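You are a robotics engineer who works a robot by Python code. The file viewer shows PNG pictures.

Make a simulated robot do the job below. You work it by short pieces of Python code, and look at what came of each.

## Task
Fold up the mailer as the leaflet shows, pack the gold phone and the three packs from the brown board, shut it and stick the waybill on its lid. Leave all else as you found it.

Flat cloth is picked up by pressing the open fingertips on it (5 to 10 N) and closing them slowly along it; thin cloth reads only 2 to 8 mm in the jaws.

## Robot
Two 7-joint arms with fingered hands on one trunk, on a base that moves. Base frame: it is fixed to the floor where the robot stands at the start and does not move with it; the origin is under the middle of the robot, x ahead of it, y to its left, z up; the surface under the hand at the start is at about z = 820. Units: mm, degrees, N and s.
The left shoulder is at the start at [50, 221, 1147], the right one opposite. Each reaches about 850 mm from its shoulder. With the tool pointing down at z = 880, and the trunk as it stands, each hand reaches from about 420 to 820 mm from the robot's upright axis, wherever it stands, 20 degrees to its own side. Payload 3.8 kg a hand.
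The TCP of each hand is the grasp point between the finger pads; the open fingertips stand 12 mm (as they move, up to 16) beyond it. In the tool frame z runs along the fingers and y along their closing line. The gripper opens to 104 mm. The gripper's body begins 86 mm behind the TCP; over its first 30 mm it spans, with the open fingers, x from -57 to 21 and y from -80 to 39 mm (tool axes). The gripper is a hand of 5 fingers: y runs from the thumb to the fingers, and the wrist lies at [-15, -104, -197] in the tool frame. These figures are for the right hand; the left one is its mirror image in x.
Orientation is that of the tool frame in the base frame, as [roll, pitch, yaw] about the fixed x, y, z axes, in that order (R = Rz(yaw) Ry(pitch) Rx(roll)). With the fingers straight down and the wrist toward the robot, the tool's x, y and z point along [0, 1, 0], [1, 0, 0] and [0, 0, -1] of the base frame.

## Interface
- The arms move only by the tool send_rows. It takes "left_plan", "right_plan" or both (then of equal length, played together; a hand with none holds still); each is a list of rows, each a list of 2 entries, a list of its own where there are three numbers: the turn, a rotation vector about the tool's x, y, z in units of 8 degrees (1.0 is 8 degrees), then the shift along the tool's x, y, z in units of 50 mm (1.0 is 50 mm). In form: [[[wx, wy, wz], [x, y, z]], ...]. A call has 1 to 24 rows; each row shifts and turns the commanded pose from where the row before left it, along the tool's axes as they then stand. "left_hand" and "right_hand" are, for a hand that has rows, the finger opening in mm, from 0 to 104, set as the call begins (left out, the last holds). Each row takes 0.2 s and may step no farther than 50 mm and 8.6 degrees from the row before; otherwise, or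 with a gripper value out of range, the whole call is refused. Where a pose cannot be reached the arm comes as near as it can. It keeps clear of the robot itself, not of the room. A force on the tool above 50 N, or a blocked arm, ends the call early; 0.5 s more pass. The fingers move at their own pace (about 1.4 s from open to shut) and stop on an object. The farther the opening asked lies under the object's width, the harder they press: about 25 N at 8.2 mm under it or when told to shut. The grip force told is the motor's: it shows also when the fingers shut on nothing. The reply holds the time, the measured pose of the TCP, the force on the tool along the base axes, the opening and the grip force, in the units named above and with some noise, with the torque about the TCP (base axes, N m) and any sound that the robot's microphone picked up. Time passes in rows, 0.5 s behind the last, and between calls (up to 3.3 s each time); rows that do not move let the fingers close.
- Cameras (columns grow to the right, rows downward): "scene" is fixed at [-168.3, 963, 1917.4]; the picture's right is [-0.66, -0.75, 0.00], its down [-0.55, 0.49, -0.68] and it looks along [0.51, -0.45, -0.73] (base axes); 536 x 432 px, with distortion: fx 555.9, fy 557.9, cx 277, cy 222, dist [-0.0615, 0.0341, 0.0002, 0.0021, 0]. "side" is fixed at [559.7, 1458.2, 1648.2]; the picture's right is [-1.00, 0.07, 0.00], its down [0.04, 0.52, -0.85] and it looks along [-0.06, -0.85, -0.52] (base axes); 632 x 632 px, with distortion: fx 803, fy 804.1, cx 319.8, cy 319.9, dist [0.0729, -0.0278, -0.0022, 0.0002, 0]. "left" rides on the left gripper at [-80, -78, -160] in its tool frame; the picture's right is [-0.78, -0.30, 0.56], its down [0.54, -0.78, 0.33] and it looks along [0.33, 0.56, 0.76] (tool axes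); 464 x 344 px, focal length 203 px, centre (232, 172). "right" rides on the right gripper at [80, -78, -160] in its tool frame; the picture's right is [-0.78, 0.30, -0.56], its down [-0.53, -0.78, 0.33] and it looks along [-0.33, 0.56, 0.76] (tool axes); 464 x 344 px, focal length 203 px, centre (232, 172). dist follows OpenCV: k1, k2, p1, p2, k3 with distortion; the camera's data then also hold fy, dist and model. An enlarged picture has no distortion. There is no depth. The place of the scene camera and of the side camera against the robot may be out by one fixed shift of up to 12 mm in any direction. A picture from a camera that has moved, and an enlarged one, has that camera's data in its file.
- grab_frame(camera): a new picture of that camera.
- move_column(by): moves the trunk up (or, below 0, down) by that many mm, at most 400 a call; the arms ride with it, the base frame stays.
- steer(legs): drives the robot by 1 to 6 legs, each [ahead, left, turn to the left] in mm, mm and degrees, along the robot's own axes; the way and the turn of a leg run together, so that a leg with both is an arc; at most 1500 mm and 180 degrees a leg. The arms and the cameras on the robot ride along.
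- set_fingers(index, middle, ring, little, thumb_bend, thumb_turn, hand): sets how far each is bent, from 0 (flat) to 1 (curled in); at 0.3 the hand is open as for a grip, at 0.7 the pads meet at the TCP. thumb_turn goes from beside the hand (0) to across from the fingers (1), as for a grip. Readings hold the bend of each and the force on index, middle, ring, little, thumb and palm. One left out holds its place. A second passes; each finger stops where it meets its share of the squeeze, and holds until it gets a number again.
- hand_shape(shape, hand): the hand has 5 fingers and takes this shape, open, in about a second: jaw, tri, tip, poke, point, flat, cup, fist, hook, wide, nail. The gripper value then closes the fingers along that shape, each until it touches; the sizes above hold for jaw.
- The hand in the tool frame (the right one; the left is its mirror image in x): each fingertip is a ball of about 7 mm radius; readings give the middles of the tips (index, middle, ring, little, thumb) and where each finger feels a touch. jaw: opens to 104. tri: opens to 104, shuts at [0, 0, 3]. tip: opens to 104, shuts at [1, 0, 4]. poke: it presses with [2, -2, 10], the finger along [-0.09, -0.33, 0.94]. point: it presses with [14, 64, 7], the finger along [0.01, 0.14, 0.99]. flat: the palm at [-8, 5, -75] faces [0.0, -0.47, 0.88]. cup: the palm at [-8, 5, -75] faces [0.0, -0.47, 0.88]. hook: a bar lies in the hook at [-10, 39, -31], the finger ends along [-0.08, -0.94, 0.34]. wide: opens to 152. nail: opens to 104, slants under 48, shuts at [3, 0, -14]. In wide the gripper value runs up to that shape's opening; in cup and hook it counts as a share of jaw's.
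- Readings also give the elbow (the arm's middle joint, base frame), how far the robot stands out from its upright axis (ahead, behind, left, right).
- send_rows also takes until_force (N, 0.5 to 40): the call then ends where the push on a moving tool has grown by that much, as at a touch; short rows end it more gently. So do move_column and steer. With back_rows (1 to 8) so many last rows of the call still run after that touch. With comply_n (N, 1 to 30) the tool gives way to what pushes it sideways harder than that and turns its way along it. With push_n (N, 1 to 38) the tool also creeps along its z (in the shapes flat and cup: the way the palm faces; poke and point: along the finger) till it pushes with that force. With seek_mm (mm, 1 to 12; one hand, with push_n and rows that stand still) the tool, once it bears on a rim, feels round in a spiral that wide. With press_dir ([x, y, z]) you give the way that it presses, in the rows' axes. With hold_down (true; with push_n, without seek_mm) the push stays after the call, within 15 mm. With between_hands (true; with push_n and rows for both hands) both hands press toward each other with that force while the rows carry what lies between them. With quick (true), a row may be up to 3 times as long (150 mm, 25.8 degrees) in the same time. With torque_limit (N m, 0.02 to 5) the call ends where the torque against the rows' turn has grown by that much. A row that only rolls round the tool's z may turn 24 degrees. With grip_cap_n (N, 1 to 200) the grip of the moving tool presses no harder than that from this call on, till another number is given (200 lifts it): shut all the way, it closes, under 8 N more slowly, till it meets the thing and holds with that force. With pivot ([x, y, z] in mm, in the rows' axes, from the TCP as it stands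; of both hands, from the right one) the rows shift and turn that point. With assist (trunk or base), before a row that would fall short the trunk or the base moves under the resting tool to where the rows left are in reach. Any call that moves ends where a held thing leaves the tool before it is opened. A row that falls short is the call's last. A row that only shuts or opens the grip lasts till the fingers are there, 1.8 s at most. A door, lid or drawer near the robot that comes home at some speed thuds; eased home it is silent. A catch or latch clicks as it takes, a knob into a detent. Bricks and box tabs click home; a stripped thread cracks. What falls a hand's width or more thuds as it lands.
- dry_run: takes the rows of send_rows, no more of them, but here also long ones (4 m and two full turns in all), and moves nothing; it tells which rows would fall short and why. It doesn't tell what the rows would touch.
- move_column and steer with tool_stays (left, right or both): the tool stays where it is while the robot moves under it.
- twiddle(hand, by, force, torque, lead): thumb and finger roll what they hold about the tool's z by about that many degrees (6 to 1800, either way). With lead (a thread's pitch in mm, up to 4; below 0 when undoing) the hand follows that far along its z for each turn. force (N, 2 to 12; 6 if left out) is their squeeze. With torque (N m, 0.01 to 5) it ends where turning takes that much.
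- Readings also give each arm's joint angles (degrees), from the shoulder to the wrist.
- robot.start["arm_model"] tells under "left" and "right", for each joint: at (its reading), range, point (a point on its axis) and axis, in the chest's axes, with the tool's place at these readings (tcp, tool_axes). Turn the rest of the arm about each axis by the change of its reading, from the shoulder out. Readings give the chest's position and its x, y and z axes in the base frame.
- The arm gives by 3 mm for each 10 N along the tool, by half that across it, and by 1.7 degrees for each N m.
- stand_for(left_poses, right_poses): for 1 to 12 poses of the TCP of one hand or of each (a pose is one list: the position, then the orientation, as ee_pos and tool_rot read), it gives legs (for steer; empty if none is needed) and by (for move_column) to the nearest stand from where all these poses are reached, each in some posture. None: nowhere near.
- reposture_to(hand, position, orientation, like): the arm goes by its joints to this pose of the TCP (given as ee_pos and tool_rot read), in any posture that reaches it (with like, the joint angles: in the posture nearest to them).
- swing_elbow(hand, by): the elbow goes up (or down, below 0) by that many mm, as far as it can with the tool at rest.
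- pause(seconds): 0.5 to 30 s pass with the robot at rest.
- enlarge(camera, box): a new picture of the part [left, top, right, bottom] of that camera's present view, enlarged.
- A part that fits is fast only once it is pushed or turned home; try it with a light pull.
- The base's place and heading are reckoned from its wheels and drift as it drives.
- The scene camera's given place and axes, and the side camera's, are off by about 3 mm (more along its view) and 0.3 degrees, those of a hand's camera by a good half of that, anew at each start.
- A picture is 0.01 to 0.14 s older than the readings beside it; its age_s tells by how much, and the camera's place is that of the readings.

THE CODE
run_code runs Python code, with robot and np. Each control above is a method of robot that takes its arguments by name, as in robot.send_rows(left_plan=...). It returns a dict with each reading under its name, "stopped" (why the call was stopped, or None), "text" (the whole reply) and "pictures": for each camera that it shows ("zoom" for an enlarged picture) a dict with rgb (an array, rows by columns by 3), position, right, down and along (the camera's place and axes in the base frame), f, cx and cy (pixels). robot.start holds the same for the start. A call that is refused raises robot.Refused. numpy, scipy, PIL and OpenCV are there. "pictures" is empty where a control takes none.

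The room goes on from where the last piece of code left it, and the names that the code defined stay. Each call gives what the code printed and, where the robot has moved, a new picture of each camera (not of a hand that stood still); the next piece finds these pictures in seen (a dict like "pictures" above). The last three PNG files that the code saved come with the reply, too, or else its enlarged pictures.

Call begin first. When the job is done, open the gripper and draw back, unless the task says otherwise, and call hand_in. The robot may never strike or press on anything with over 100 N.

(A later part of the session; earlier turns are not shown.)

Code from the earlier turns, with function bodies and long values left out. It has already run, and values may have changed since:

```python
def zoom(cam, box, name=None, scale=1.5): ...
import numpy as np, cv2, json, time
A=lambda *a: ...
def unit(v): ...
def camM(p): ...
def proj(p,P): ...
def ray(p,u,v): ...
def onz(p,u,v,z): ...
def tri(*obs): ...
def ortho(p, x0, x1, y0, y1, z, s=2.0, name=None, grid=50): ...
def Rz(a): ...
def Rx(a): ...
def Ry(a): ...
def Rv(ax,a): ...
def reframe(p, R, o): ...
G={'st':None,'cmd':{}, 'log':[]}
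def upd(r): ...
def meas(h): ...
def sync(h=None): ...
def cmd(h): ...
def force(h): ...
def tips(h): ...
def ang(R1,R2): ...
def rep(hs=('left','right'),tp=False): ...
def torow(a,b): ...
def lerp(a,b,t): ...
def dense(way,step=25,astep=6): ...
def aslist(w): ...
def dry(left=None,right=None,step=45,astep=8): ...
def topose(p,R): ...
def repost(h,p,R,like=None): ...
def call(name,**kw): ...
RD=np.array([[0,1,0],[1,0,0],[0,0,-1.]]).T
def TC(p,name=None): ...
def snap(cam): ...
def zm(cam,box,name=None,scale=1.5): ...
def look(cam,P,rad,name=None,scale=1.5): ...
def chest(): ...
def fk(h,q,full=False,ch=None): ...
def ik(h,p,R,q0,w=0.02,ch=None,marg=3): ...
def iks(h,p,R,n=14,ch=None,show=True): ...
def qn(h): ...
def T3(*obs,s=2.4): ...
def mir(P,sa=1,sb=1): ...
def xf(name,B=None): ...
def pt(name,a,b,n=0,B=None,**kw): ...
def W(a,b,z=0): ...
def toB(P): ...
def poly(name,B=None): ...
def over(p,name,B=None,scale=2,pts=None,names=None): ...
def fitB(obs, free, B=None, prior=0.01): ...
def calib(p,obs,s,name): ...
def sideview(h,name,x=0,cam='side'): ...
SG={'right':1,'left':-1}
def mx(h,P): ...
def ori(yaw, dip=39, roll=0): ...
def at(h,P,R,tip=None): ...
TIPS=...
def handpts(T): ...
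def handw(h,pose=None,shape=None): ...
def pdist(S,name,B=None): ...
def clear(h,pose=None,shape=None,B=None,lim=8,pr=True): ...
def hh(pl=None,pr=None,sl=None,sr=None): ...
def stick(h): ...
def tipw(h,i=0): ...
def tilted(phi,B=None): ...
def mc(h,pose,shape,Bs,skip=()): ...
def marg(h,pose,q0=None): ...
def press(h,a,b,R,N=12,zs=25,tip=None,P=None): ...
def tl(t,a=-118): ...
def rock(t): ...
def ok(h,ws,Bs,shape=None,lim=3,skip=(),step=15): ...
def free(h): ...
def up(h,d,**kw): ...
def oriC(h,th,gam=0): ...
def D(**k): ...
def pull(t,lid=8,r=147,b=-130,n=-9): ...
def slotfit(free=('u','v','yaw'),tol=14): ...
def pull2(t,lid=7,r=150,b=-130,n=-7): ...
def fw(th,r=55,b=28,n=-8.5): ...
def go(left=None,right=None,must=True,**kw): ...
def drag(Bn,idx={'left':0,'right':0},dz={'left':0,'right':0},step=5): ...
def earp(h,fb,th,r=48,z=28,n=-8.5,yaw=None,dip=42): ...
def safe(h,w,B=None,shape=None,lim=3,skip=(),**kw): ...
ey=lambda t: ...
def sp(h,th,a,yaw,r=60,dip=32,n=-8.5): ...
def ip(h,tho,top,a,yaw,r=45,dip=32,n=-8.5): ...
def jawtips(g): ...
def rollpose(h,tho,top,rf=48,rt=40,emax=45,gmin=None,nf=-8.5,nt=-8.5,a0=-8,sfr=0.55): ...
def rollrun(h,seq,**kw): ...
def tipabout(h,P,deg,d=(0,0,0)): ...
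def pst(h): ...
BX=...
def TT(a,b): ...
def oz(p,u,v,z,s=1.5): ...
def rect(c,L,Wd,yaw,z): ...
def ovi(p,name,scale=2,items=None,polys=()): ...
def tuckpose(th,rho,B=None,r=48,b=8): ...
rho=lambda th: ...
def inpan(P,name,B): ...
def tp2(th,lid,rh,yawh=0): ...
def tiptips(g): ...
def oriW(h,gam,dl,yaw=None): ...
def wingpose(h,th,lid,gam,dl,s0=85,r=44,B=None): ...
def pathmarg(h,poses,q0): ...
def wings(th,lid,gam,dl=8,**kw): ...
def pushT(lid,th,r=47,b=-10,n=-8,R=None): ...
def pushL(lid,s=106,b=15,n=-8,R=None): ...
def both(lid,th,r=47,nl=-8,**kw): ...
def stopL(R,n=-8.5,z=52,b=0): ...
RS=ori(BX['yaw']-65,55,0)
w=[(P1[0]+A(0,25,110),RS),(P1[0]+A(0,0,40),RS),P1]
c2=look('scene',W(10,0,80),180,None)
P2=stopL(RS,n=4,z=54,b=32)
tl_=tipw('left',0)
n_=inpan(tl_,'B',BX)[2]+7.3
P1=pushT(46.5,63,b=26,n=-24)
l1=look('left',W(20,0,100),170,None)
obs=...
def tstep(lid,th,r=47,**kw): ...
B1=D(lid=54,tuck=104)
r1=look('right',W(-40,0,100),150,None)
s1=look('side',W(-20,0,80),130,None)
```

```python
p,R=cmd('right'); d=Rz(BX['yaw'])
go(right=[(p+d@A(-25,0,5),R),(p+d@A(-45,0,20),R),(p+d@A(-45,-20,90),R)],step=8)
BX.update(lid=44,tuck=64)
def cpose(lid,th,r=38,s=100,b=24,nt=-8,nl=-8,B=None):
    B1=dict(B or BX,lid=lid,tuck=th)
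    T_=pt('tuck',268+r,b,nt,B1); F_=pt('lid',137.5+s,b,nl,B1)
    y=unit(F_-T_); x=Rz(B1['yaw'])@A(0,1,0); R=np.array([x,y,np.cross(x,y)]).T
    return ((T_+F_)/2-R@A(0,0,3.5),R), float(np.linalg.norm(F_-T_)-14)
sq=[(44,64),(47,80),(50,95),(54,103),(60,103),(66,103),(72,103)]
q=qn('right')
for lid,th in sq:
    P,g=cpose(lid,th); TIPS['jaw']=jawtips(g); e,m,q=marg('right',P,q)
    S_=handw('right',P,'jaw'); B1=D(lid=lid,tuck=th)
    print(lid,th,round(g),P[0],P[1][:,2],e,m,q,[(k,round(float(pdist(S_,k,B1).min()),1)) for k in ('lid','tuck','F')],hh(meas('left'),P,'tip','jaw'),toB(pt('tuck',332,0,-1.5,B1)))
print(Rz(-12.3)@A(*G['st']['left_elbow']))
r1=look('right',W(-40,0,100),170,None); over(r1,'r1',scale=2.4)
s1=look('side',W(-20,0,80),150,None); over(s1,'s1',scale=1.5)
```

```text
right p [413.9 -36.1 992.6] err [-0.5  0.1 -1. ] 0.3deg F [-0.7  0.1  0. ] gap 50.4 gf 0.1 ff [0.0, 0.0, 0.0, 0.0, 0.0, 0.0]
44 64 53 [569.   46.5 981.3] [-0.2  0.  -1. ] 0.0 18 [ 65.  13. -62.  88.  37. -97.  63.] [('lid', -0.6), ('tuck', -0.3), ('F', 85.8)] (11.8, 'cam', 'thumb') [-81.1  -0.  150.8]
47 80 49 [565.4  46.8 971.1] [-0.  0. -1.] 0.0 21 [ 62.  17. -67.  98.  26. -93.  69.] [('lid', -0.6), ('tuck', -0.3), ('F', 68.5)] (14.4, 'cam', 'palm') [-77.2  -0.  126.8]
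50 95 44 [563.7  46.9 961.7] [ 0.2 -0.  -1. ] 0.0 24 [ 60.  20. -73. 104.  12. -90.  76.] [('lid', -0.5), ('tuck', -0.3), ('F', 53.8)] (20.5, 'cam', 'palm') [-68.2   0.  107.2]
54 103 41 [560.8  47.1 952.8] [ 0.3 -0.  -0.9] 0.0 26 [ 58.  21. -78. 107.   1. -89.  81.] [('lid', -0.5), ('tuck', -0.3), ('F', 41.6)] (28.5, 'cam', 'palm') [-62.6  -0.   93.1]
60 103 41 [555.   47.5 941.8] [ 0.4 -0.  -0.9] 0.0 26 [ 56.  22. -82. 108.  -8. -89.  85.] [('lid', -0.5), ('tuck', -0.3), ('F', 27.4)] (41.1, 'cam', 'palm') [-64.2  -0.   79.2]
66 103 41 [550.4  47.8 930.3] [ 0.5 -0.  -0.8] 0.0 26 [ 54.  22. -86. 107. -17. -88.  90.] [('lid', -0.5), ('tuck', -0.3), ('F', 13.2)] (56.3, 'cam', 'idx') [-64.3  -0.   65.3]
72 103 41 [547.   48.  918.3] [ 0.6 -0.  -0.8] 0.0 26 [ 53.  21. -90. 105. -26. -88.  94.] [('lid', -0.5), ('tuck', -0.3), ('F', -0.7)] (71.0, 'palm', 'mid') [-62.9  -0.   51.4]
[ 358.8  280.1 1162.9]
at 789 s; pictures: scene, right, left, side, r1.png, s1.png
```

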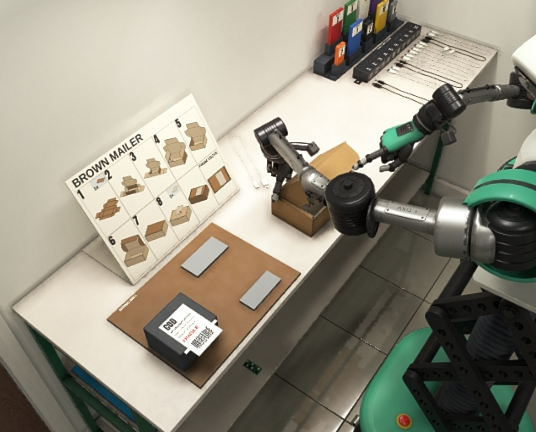

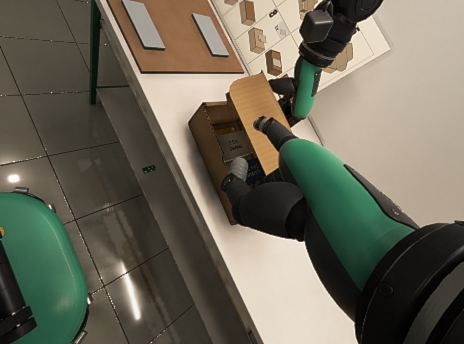

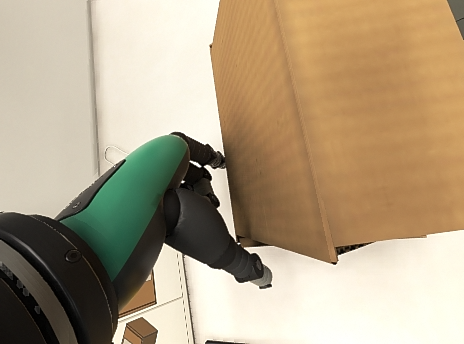

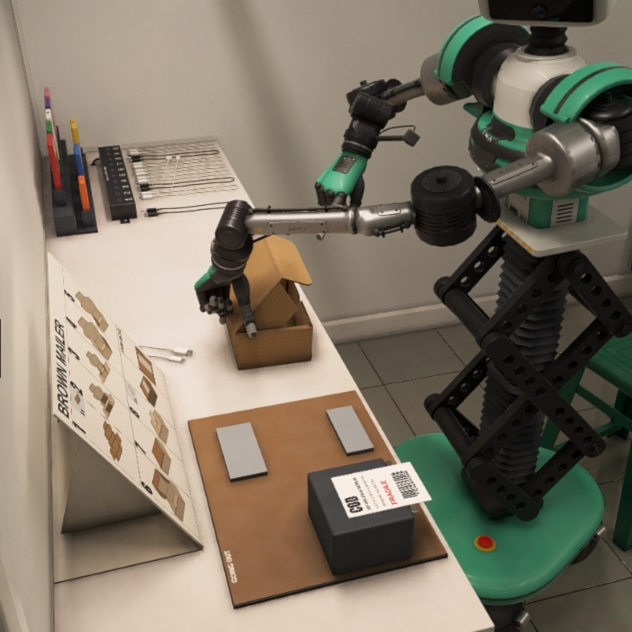

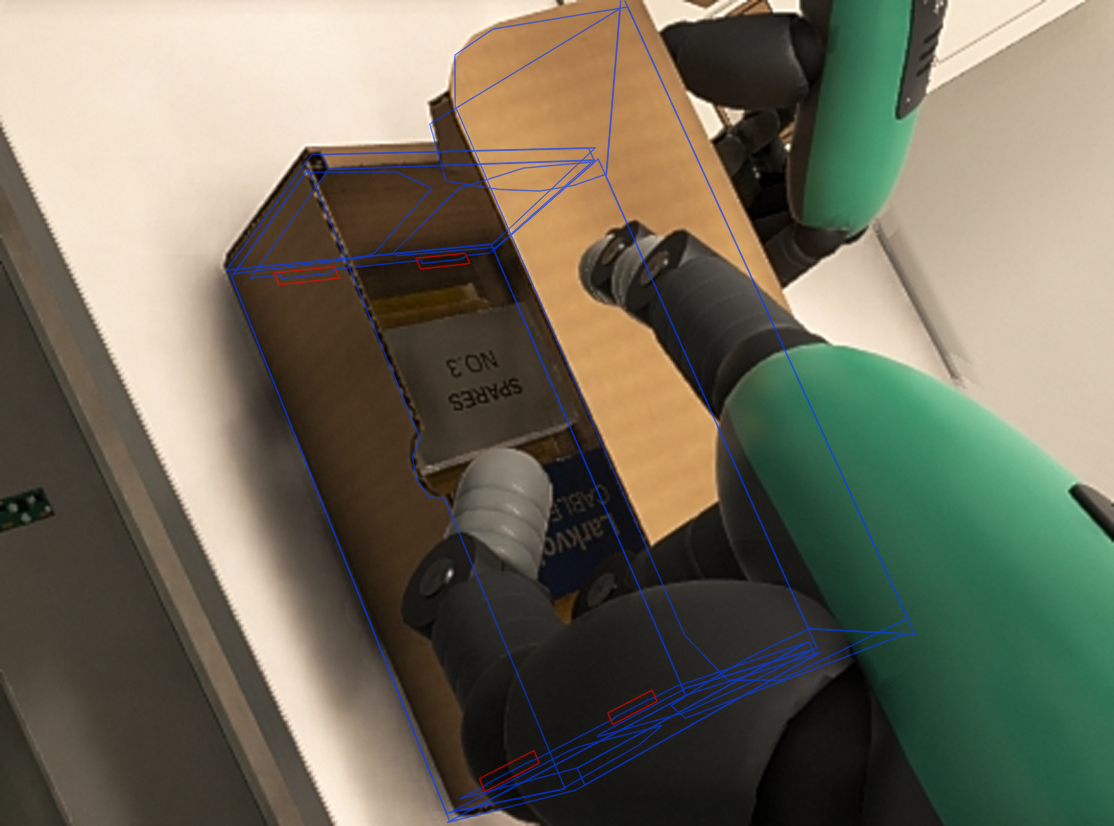

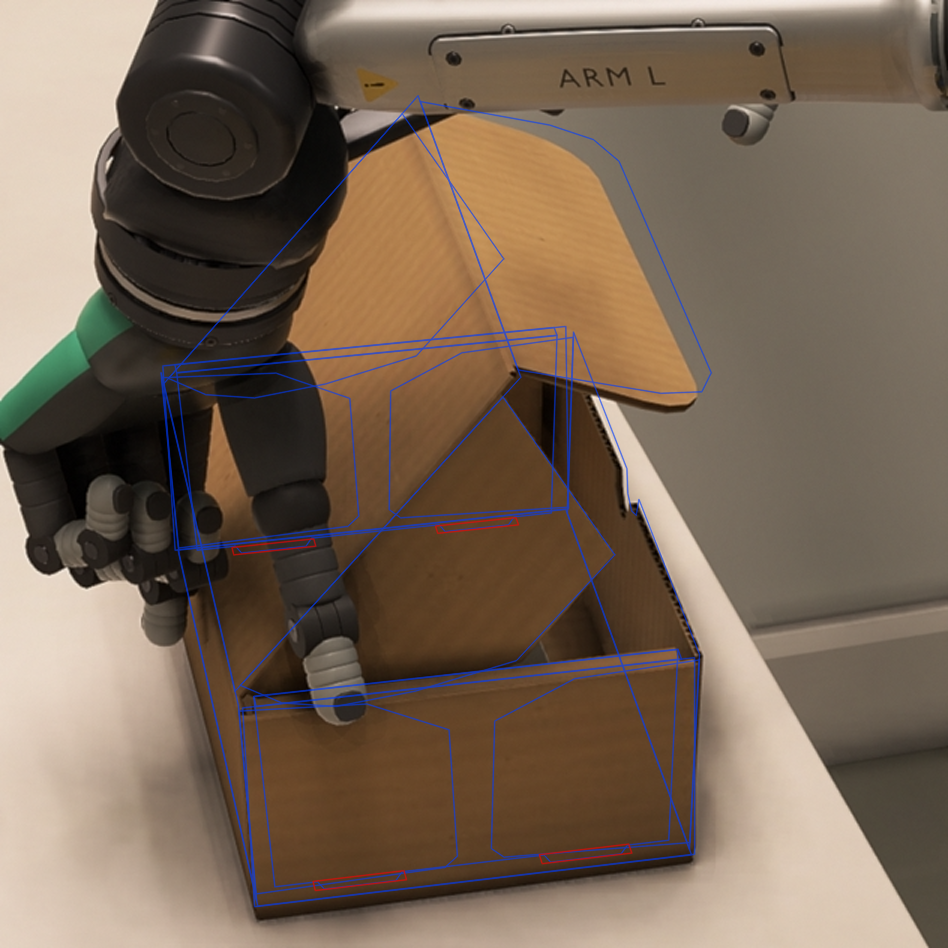

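```python
BX.update(lid=43.5,tuck=69,u=BX['u']+0.5,v=BX['v']+1)
call('hand_shape',shape='jaw',hand='right'); sync('right')
P0,g0=cpose(43.5,69,b=10,r=40,s=104,nt=-8,nl=-8); print(g0)
R=Rz(BX['yaw'])@RD
TIPS['jaw']=jawtips(56)
w=[(P0[0]+A(-110,-60,70),Rz(25)@Ry(-15)@RD),(P0[0]+A(-30,-30,50),Ry(-5)@R),(P0[0]+A(0,0,16),P0[1])]
print(min(hh(meas('left'),P,'tip','jaw') for P in dense({'right':w+[P0]},10,8)['right']))
p,Rr=cmd('right'); go(right=(p,Rr),rg=56,hold=3)
safe('right',w,shape='jaw',step=20)
print(G['st']['right_fingertips'])
r1=look('right',W(-30,0,110),170,None); over(r1,'r1',scale=2.4)
s1=look('side',W(-20,0,130),170,None); over(s1,'s1',scale=1.5)
```

```text
50.32300155688684
(25.8, 'cam', 'thumb')
right p [413.9 -36.  992.3] err [0.  0.  0.1] 0.0deg F [0.8 0.4 0.1] gap 55.6 gf 0.1 ff [0.0, 0.1, 0.0, 0.1, 0.0, 0.0]
clear right (12.0, 'lid', 'mid', 14, 15)
right p [567.   34.7 999.3] err [0.1 1.  1.7] 0.5deg F [-0.2  1.4  0.1] gap 55.6 gf 0.1 ff [0.1, 0.0, 0.1, 0.1, 0.0, 0.1]
[[6.2, 35.0, 4.3], [-10.7, 35.5, 3.5], [-27.2, 35.6, 0.9], [-41.9, 36.7, -11.6], [-0.4, -35.7, 2.4]]
at 795 s; pictures: scene, right, side, r1.png, s1.png
```

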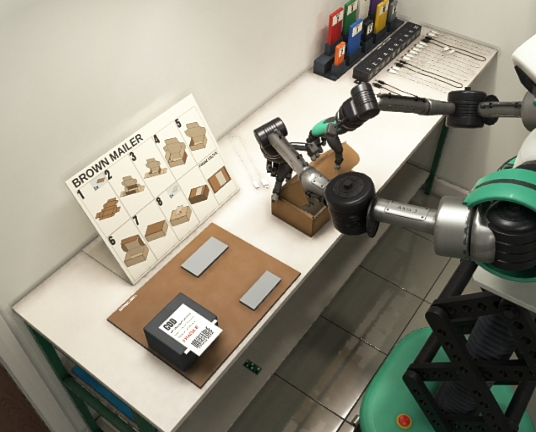

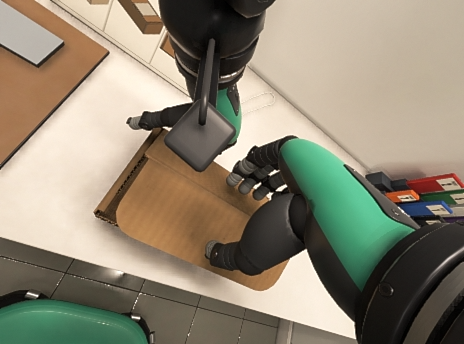

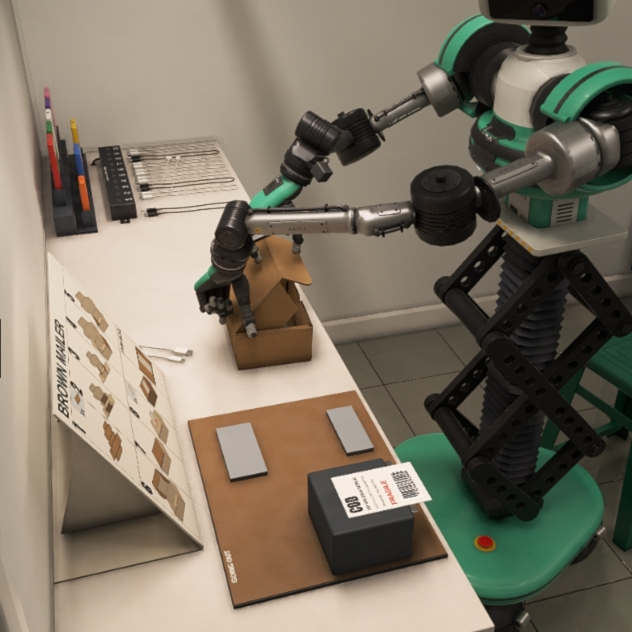

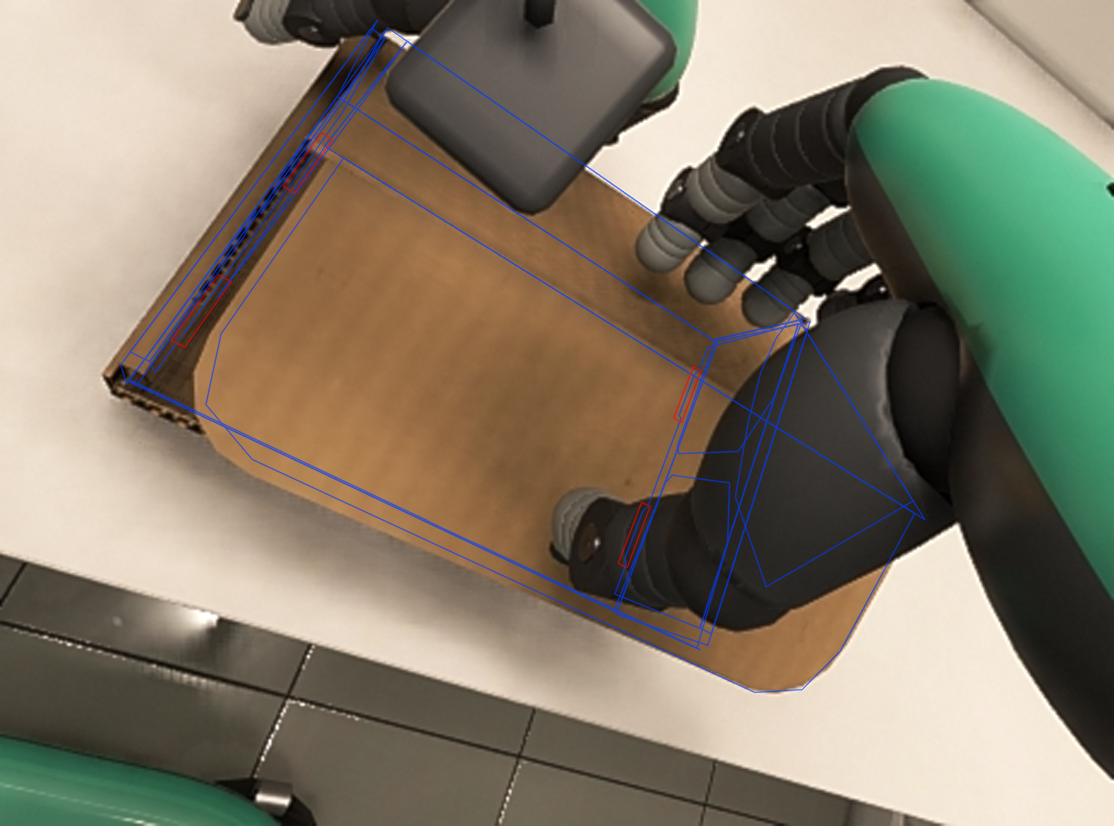

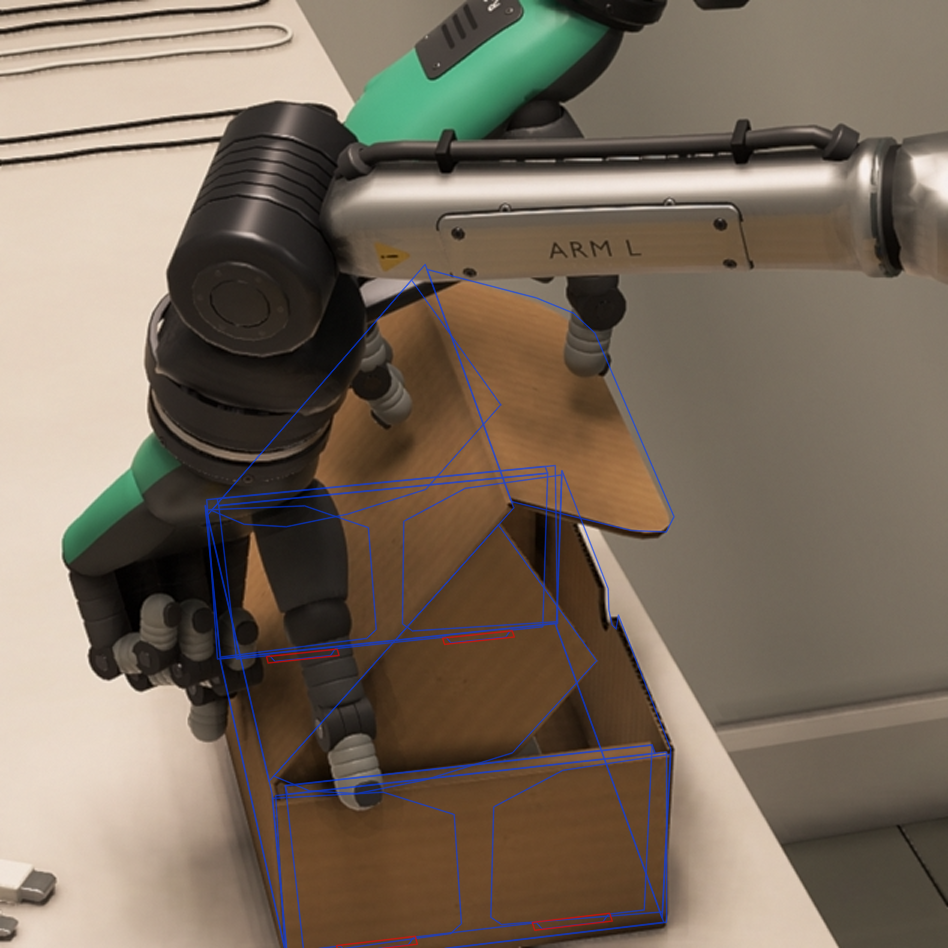

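```python
from scipy.optimize import brentq
BX.update(u=BX['u']-1,v=BX['v']+2,yaw=-3.3)
def cfix(lid,th,g=43,s=103,b=10,nt=-7.5,nl=-7.5):
    r=brentq(lambda r: cpose(lid,th,r=r,s=s,b=b,nt=nt,nl=nl)[1]-g,10,70)
    return cpose(lid,th,r=r,s=s,b=b,nt=nt,nl=nl)[0],r
def cstep(lid,th,**kw):
    P,r=cfix(lid,th); k=dict(step=3.5,astep=3); k.update(kw)
    go(right=P,**k); B1=D(lid=lid,tuck=th)
    print('  ',lid,th,round(r),inpan(tipw('right',4),'tuck',B1),inpan(tipw('right',1),'lid',B1),force('left'),G['st']['left_finger forces'][0])
    if max(np.linalg.norm(force(h)) for h in SG)>14: raise RuntimeError('force')
P,r=cfix(43.5,69); go(right=(P[0]+A(0,0,8),P[1]),rg=43,step=4,hold=3)
for lid,th in [(44,70),(46,82),(49,94),(53,103)]: cstep(lid,th)
B1=D(lid=53,tuck=103)
r1=look('right',W(-30,0,100),150,None); over(r1,'r1',B=B1,scale=2.4)
s1=look('side',W(-20,0,90),130,None); over(s1,'s1',B=B1,scale=1.5)
```

```text
right p [572.   35.  988.4] err [ 1.6 -0.2 -2. ] 0.4deg F [-0.3  0.3  0.1] gap 42.4 gf 0.0 ff [0.0, 0.0, 0.0, 0.0, 0.0, 0.0]
right p [567.9  33.4 981.9] err [-1.5 -1.8  0.6] 0.5deg F [0.8 0.3 2.1] gap 42.0 gf 0.1 ff [0.1, 1.6, 0.0, 0.0, 0.1, 0.0]
   44 70 32 [301.3   7.6  -8.9] [242.   -3.8  -7.2] [-0.3  0.3  0.3] 0.1
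right p [564.7  35.7 975.6] err [-0.9  0.3  1.7] 0.3deg F [-0.  -0.6  1.7] gap 42.6 gf 0.0 ff [0.0, 0.0, 0.1, 0.0, 1.4, 0.0]
   46 82 35 [303.1   9.7  -9.9] [242.3  -0.6  -7.2] [ 0.2 -0.9 -0.6] 0.0
right p [558.8  35.1 965. ] err [-2.7 -0.6  1.1] 0.2deg F [-0.5 -0.1  2.3] gap 43.0 gf 0.1 ff [0.0, 0.0, 0.1, 0.0, 2.2, 0.1]
   49 94 39 [308.5   8.7 -10.9] [243.   -1.6  -5.7] [0.6 0.3 0.4] 0.0
right p [555.8  35.2 954.1] err [-2.  -0.6  1.4] 0.3deg F [-1.6 -0.4  3. ] gap 43.5 gf 0.2 ff [0.0, 0.0, 0.0, 0.0, 2.9, 0.0]
   53 103 43 [311.5   7.8 -11.3] [242.2  -1.7  -7.9] [ 0.5  0.5 -0.6] 0.0
at 802 s; pictures: scene, right, side, r1.png, s1.png
```

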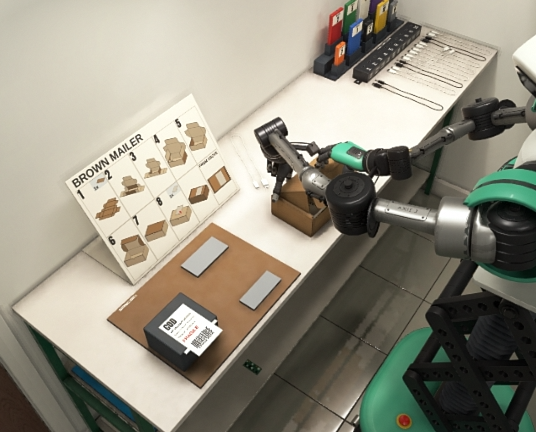

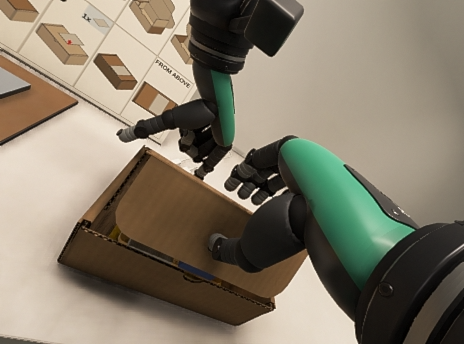

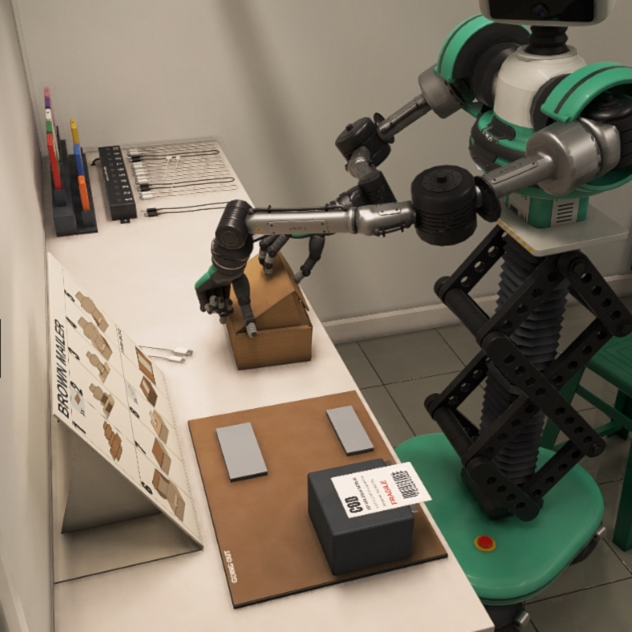

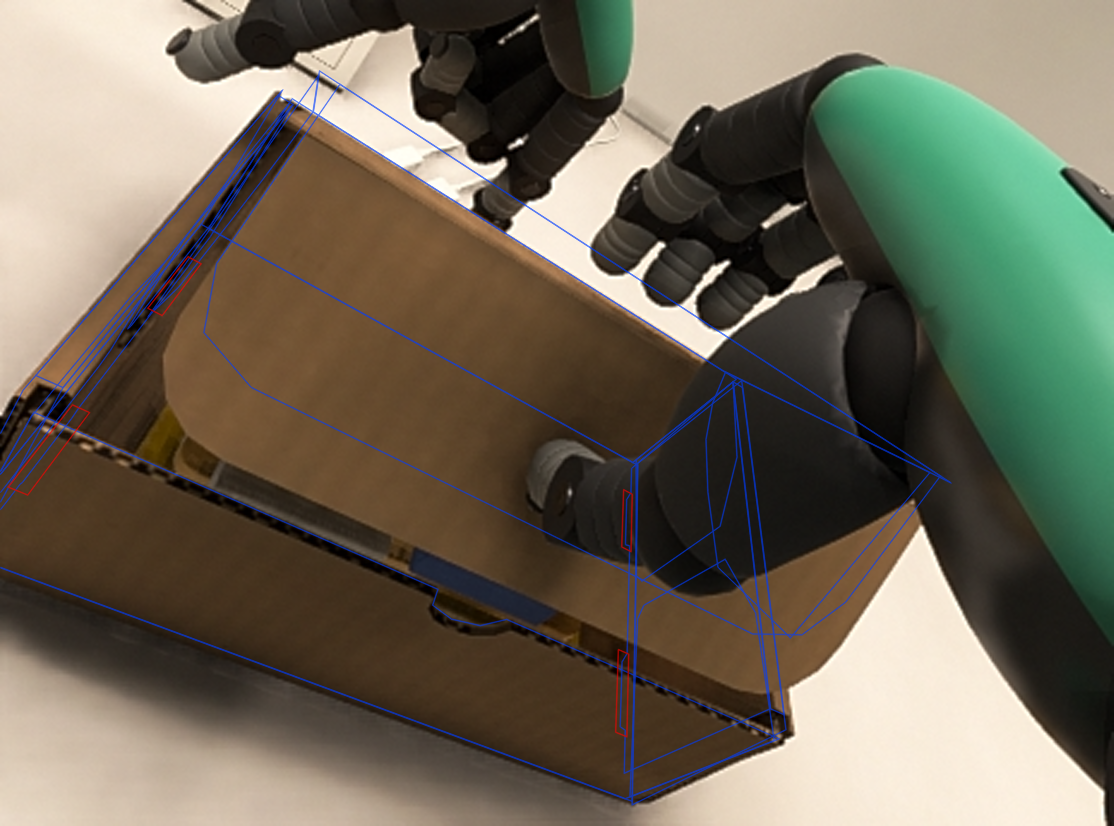

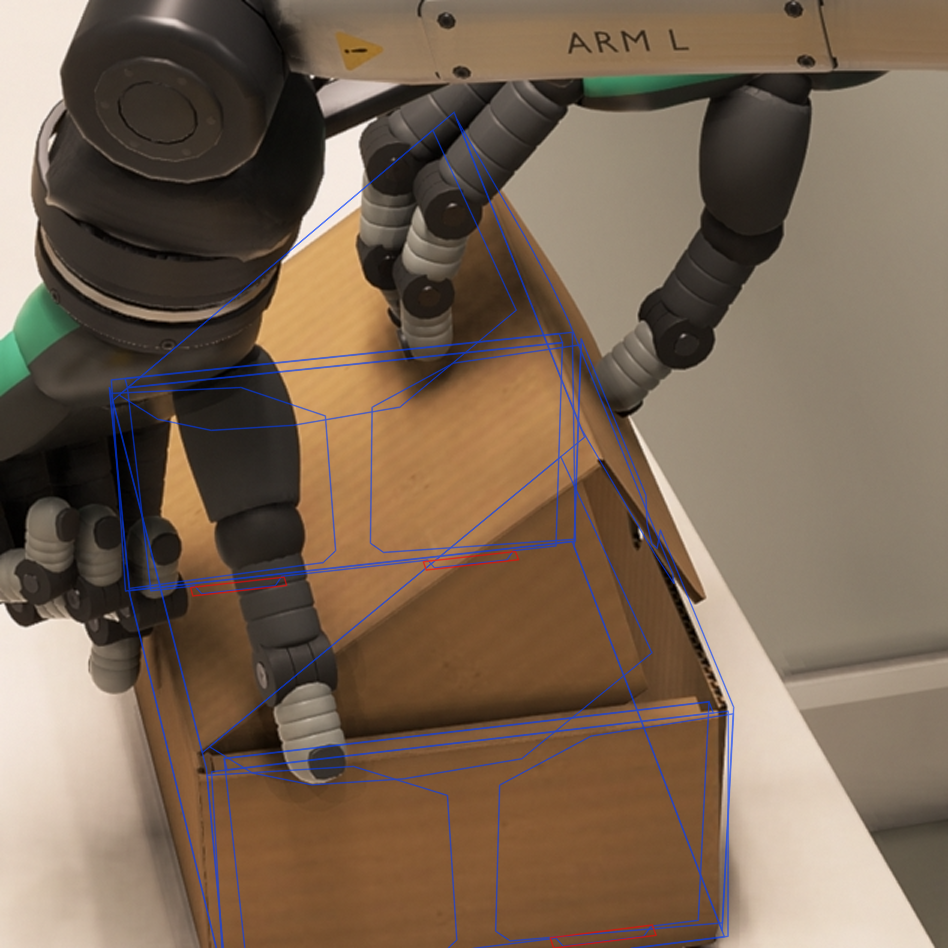

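```python
obs=[(r1,'F',-137.5,105,28,418,2.4),(r1,'F',-137.5,-105,782,739,2.4),(r1,'F',-137.5,10,436,592,2.4),(r1,'F',-137.5,-10,512,625,2.4),(r1,'base',-68.5,-108,632,802,2.4),(r1,'lid',268,97,277,95,2.4),(r1,'tuck',332,73,205,447,2.4),(r1,'tuck',332,-73,757,693,2.4),(r1,'tuck',312,92.5,163,358,2.4),
(s1,'lid',268,97,601,462,1.5),(s1,'wL',240,159,645,691,1.5),(s1,'F',-137.5,105,723,710,1.5),(s1,'B',137.5,105,203,752,1.5),(s1,'tuck',326,87,703,598,1.5)]
B1=fitB(obs,['u','v','yaw','lid','tuck','F'],D(lid=59,tuck=92))
print(inpan(tipw('right',4),'tuck',B1),inpan(tipw('right',1),'lid',B1),inpan(tipw('left',0),'B',B1))
o=B1.copy(); 
def toB2(P,B): return Rz(-B['yaw'])@(P-A(B['u'],B['v'],820.5))
print('tuck tip',toB2(pt('tuck',332,0,-1.5,B1),B1),'wall inner top',toB2(pt('F',-137.5,30,1.5,B1),B1))
over(r1,'r1',B=B1,scale=2.4); over(s1,'s1',B=B1,scale=1.5)
```

```text
{'u': 592.7, 'v': 23.2, 'yaw': -3.5, 'lid': 58.4, 'tuck': 90.0, 'F': 86.0} res [1.8 1.  0.6 1.6 0.5 5.2 1.9 3.7 8.  1.8 1.3 2.7 4.1 4.2]
[301.    8.2  -5.9] [242.   -1.1 -17.1] [122.3  24.6 -11.6]
tuck tip [-76.7  -0.   89.7] wall inner top [-70.4  30.   71.2]
at 802 s; pictures: r1.png, s1.png
```

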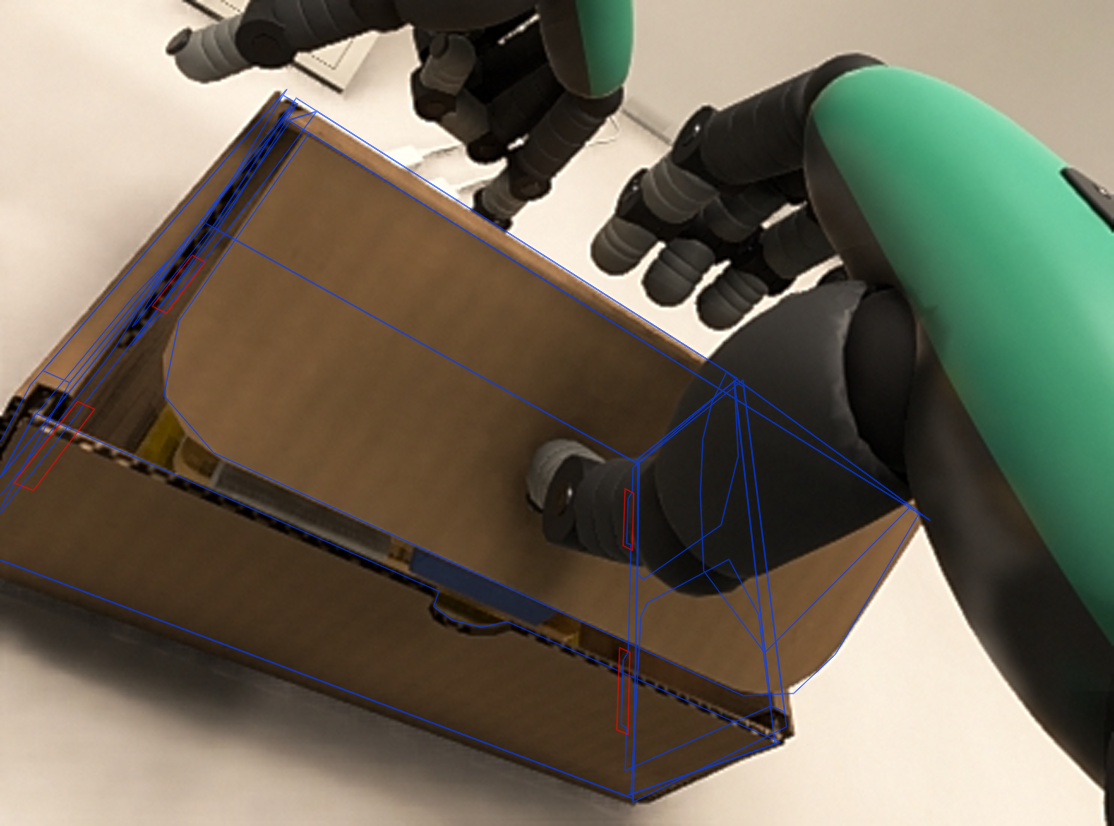

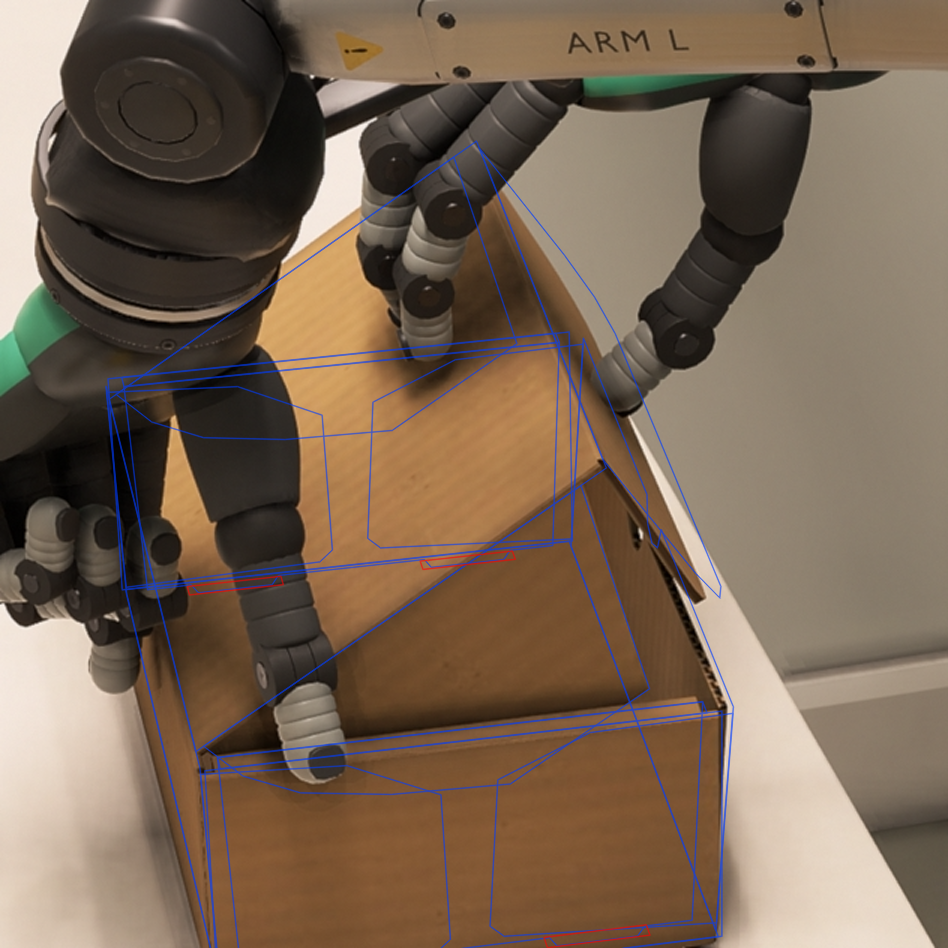

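```python
BX.update({k:B1[k] for k in ('u','v','yaw','F')},lid=58.5,tuck=92)
p,R=cmd('left'); go(left=(p+Rz(BX['yaw'])@A(-2,0,0),R),step=2,hold=1)
def thumbmove(l0,t0,l1,t1,r=33,drot=0):
    d=pt('tuck',268+r,8,-6,D(lid=l1,tuck=t1))-pt('tuck',268+r,8,-6,D(lid=l0,tuck=t0))
    p,R=cmd('right'); tp=p+R@A(0,-28.5,3); R2=Rv(Rz(BX['yaw'])@A(0,-drot,0))@R if drot else R
    print('d',Rz(-BX['yaw'])@d)
    go(right=(tp+d-R2@A(0,-28.5,3),R2),step=2.5,astep=2,hold=1)
    print(force('left'),G['st']['left_finger forces'][0])
print(Rv(A(0,-10,0)),Ry(-10))
thumbmove(58.5,92,59,104)
B1=D(lid=59,tuck=104)
print('tuck tip',toB(pt('tuck',332,0,-1.5,B1)))
r1=look('right',W(-30,0,100),150,None); over(r1,'r1',B=B1,scale=2.4)
s1=look('side',W(-40,30,90),100,None); over(s1,'s1',B=B1,scale=1.5)
```

```text
left p [653.4  94.4 892.3] err [-1.3 -0.7 -1.1] 0.2deg F [ 1.3  0.2 -0.3] gap 103.9 gf 0.0 ff [1.4, 0.0, 0.1, 0.0, 0.0, 0.0]
Traceback (most recent call last):
  File "code168", line 9, in <module>
    print(Rv(A(0,-10,0)),Ry(-10))
          ~~^^^^^^^^^^^^
TypeError: Rv() missing 1 required positional argument: 'a'
at 804 s; pictures: scene, left, side
```

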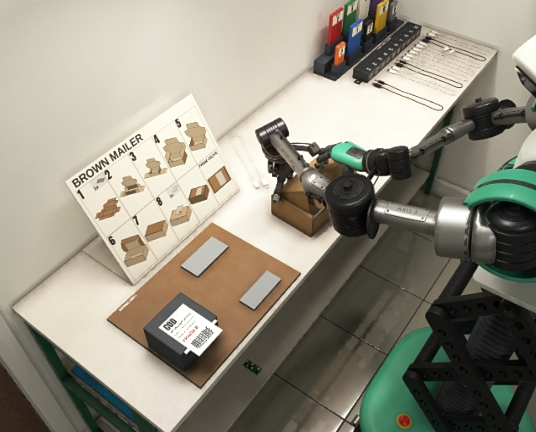

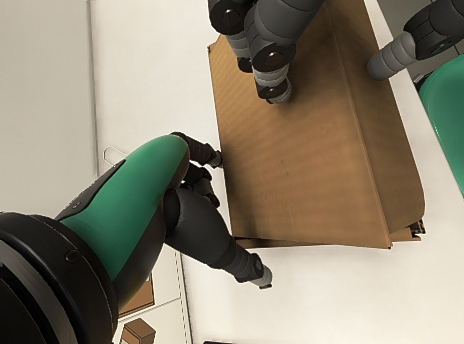

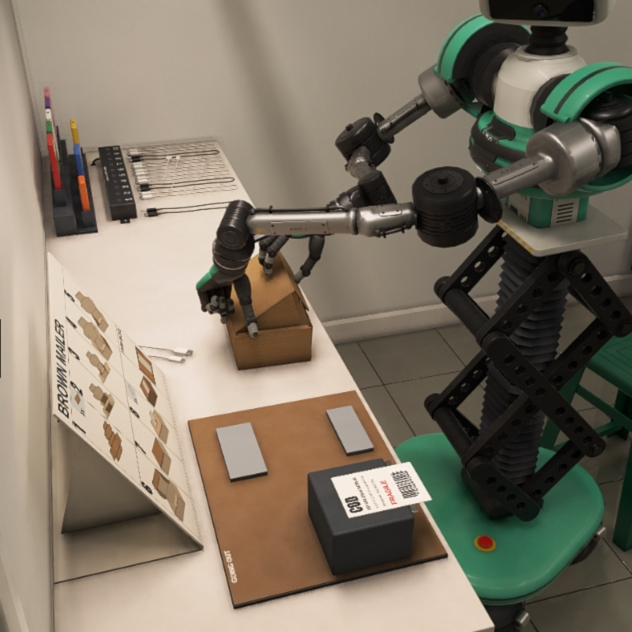

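```python
def thumbmove(l0,t0,l1,t1,r=33,drot=0):
    d=pt('tuck',268+r,8,-6,D(lid=l1,tuck=t1))-pt('tuck',268+r,8,-6,D(lid=l0,tuck=t0))
    p,R=cmd('right'); tp=p+R@A(0,-28.5,3); R2=Rz(BX['yaw'])@Ry(-drot)@Rz(-BX['yaw'])@R
    print('d',Rz(-BX['yaw'])@d)
    go(right=(tp+d-R2@A(0,-28.5,3),R2),step=2.5,astep=2,hold=1)
    print(force('left'),G['st']['left_finger forces'][0])
thumbmove(58.5,92,59,104)
B1=D(lid=59,tuck=104)
print('tuck tip',toB(pt('tuck',332,0,-1.5,B1)))
r1=look('right',W(-30,0,100),150,None); over(r1,'r1',B=B1,scale=2.4)
s1=look('side',W(-40,30,90),100,None); over(s1,'s1',B=B1,scale=1.5)
l1=look('left',W(-50,50,100),100,None); over(l1,'l1',B=B1,scale=2.4)
```

```text
d [ 5.4  0.  -5.2]
right p [560.9  33.8 949.3] err [-2.3 -1.7  1.7] 0.3deg F [-3.1  0.8  2.3] gap 43.9 gf 0.0 ff [0.0, 0.0, 0.0, 0.0, 4.2, 0.0]
[ 1.7 -1.2 -0.7] 1.9
tuck tip [-62.9   0.   81.2]
at 807 s; pictures: scene, right, left, side, r1.png, s1.png, l1.png
```

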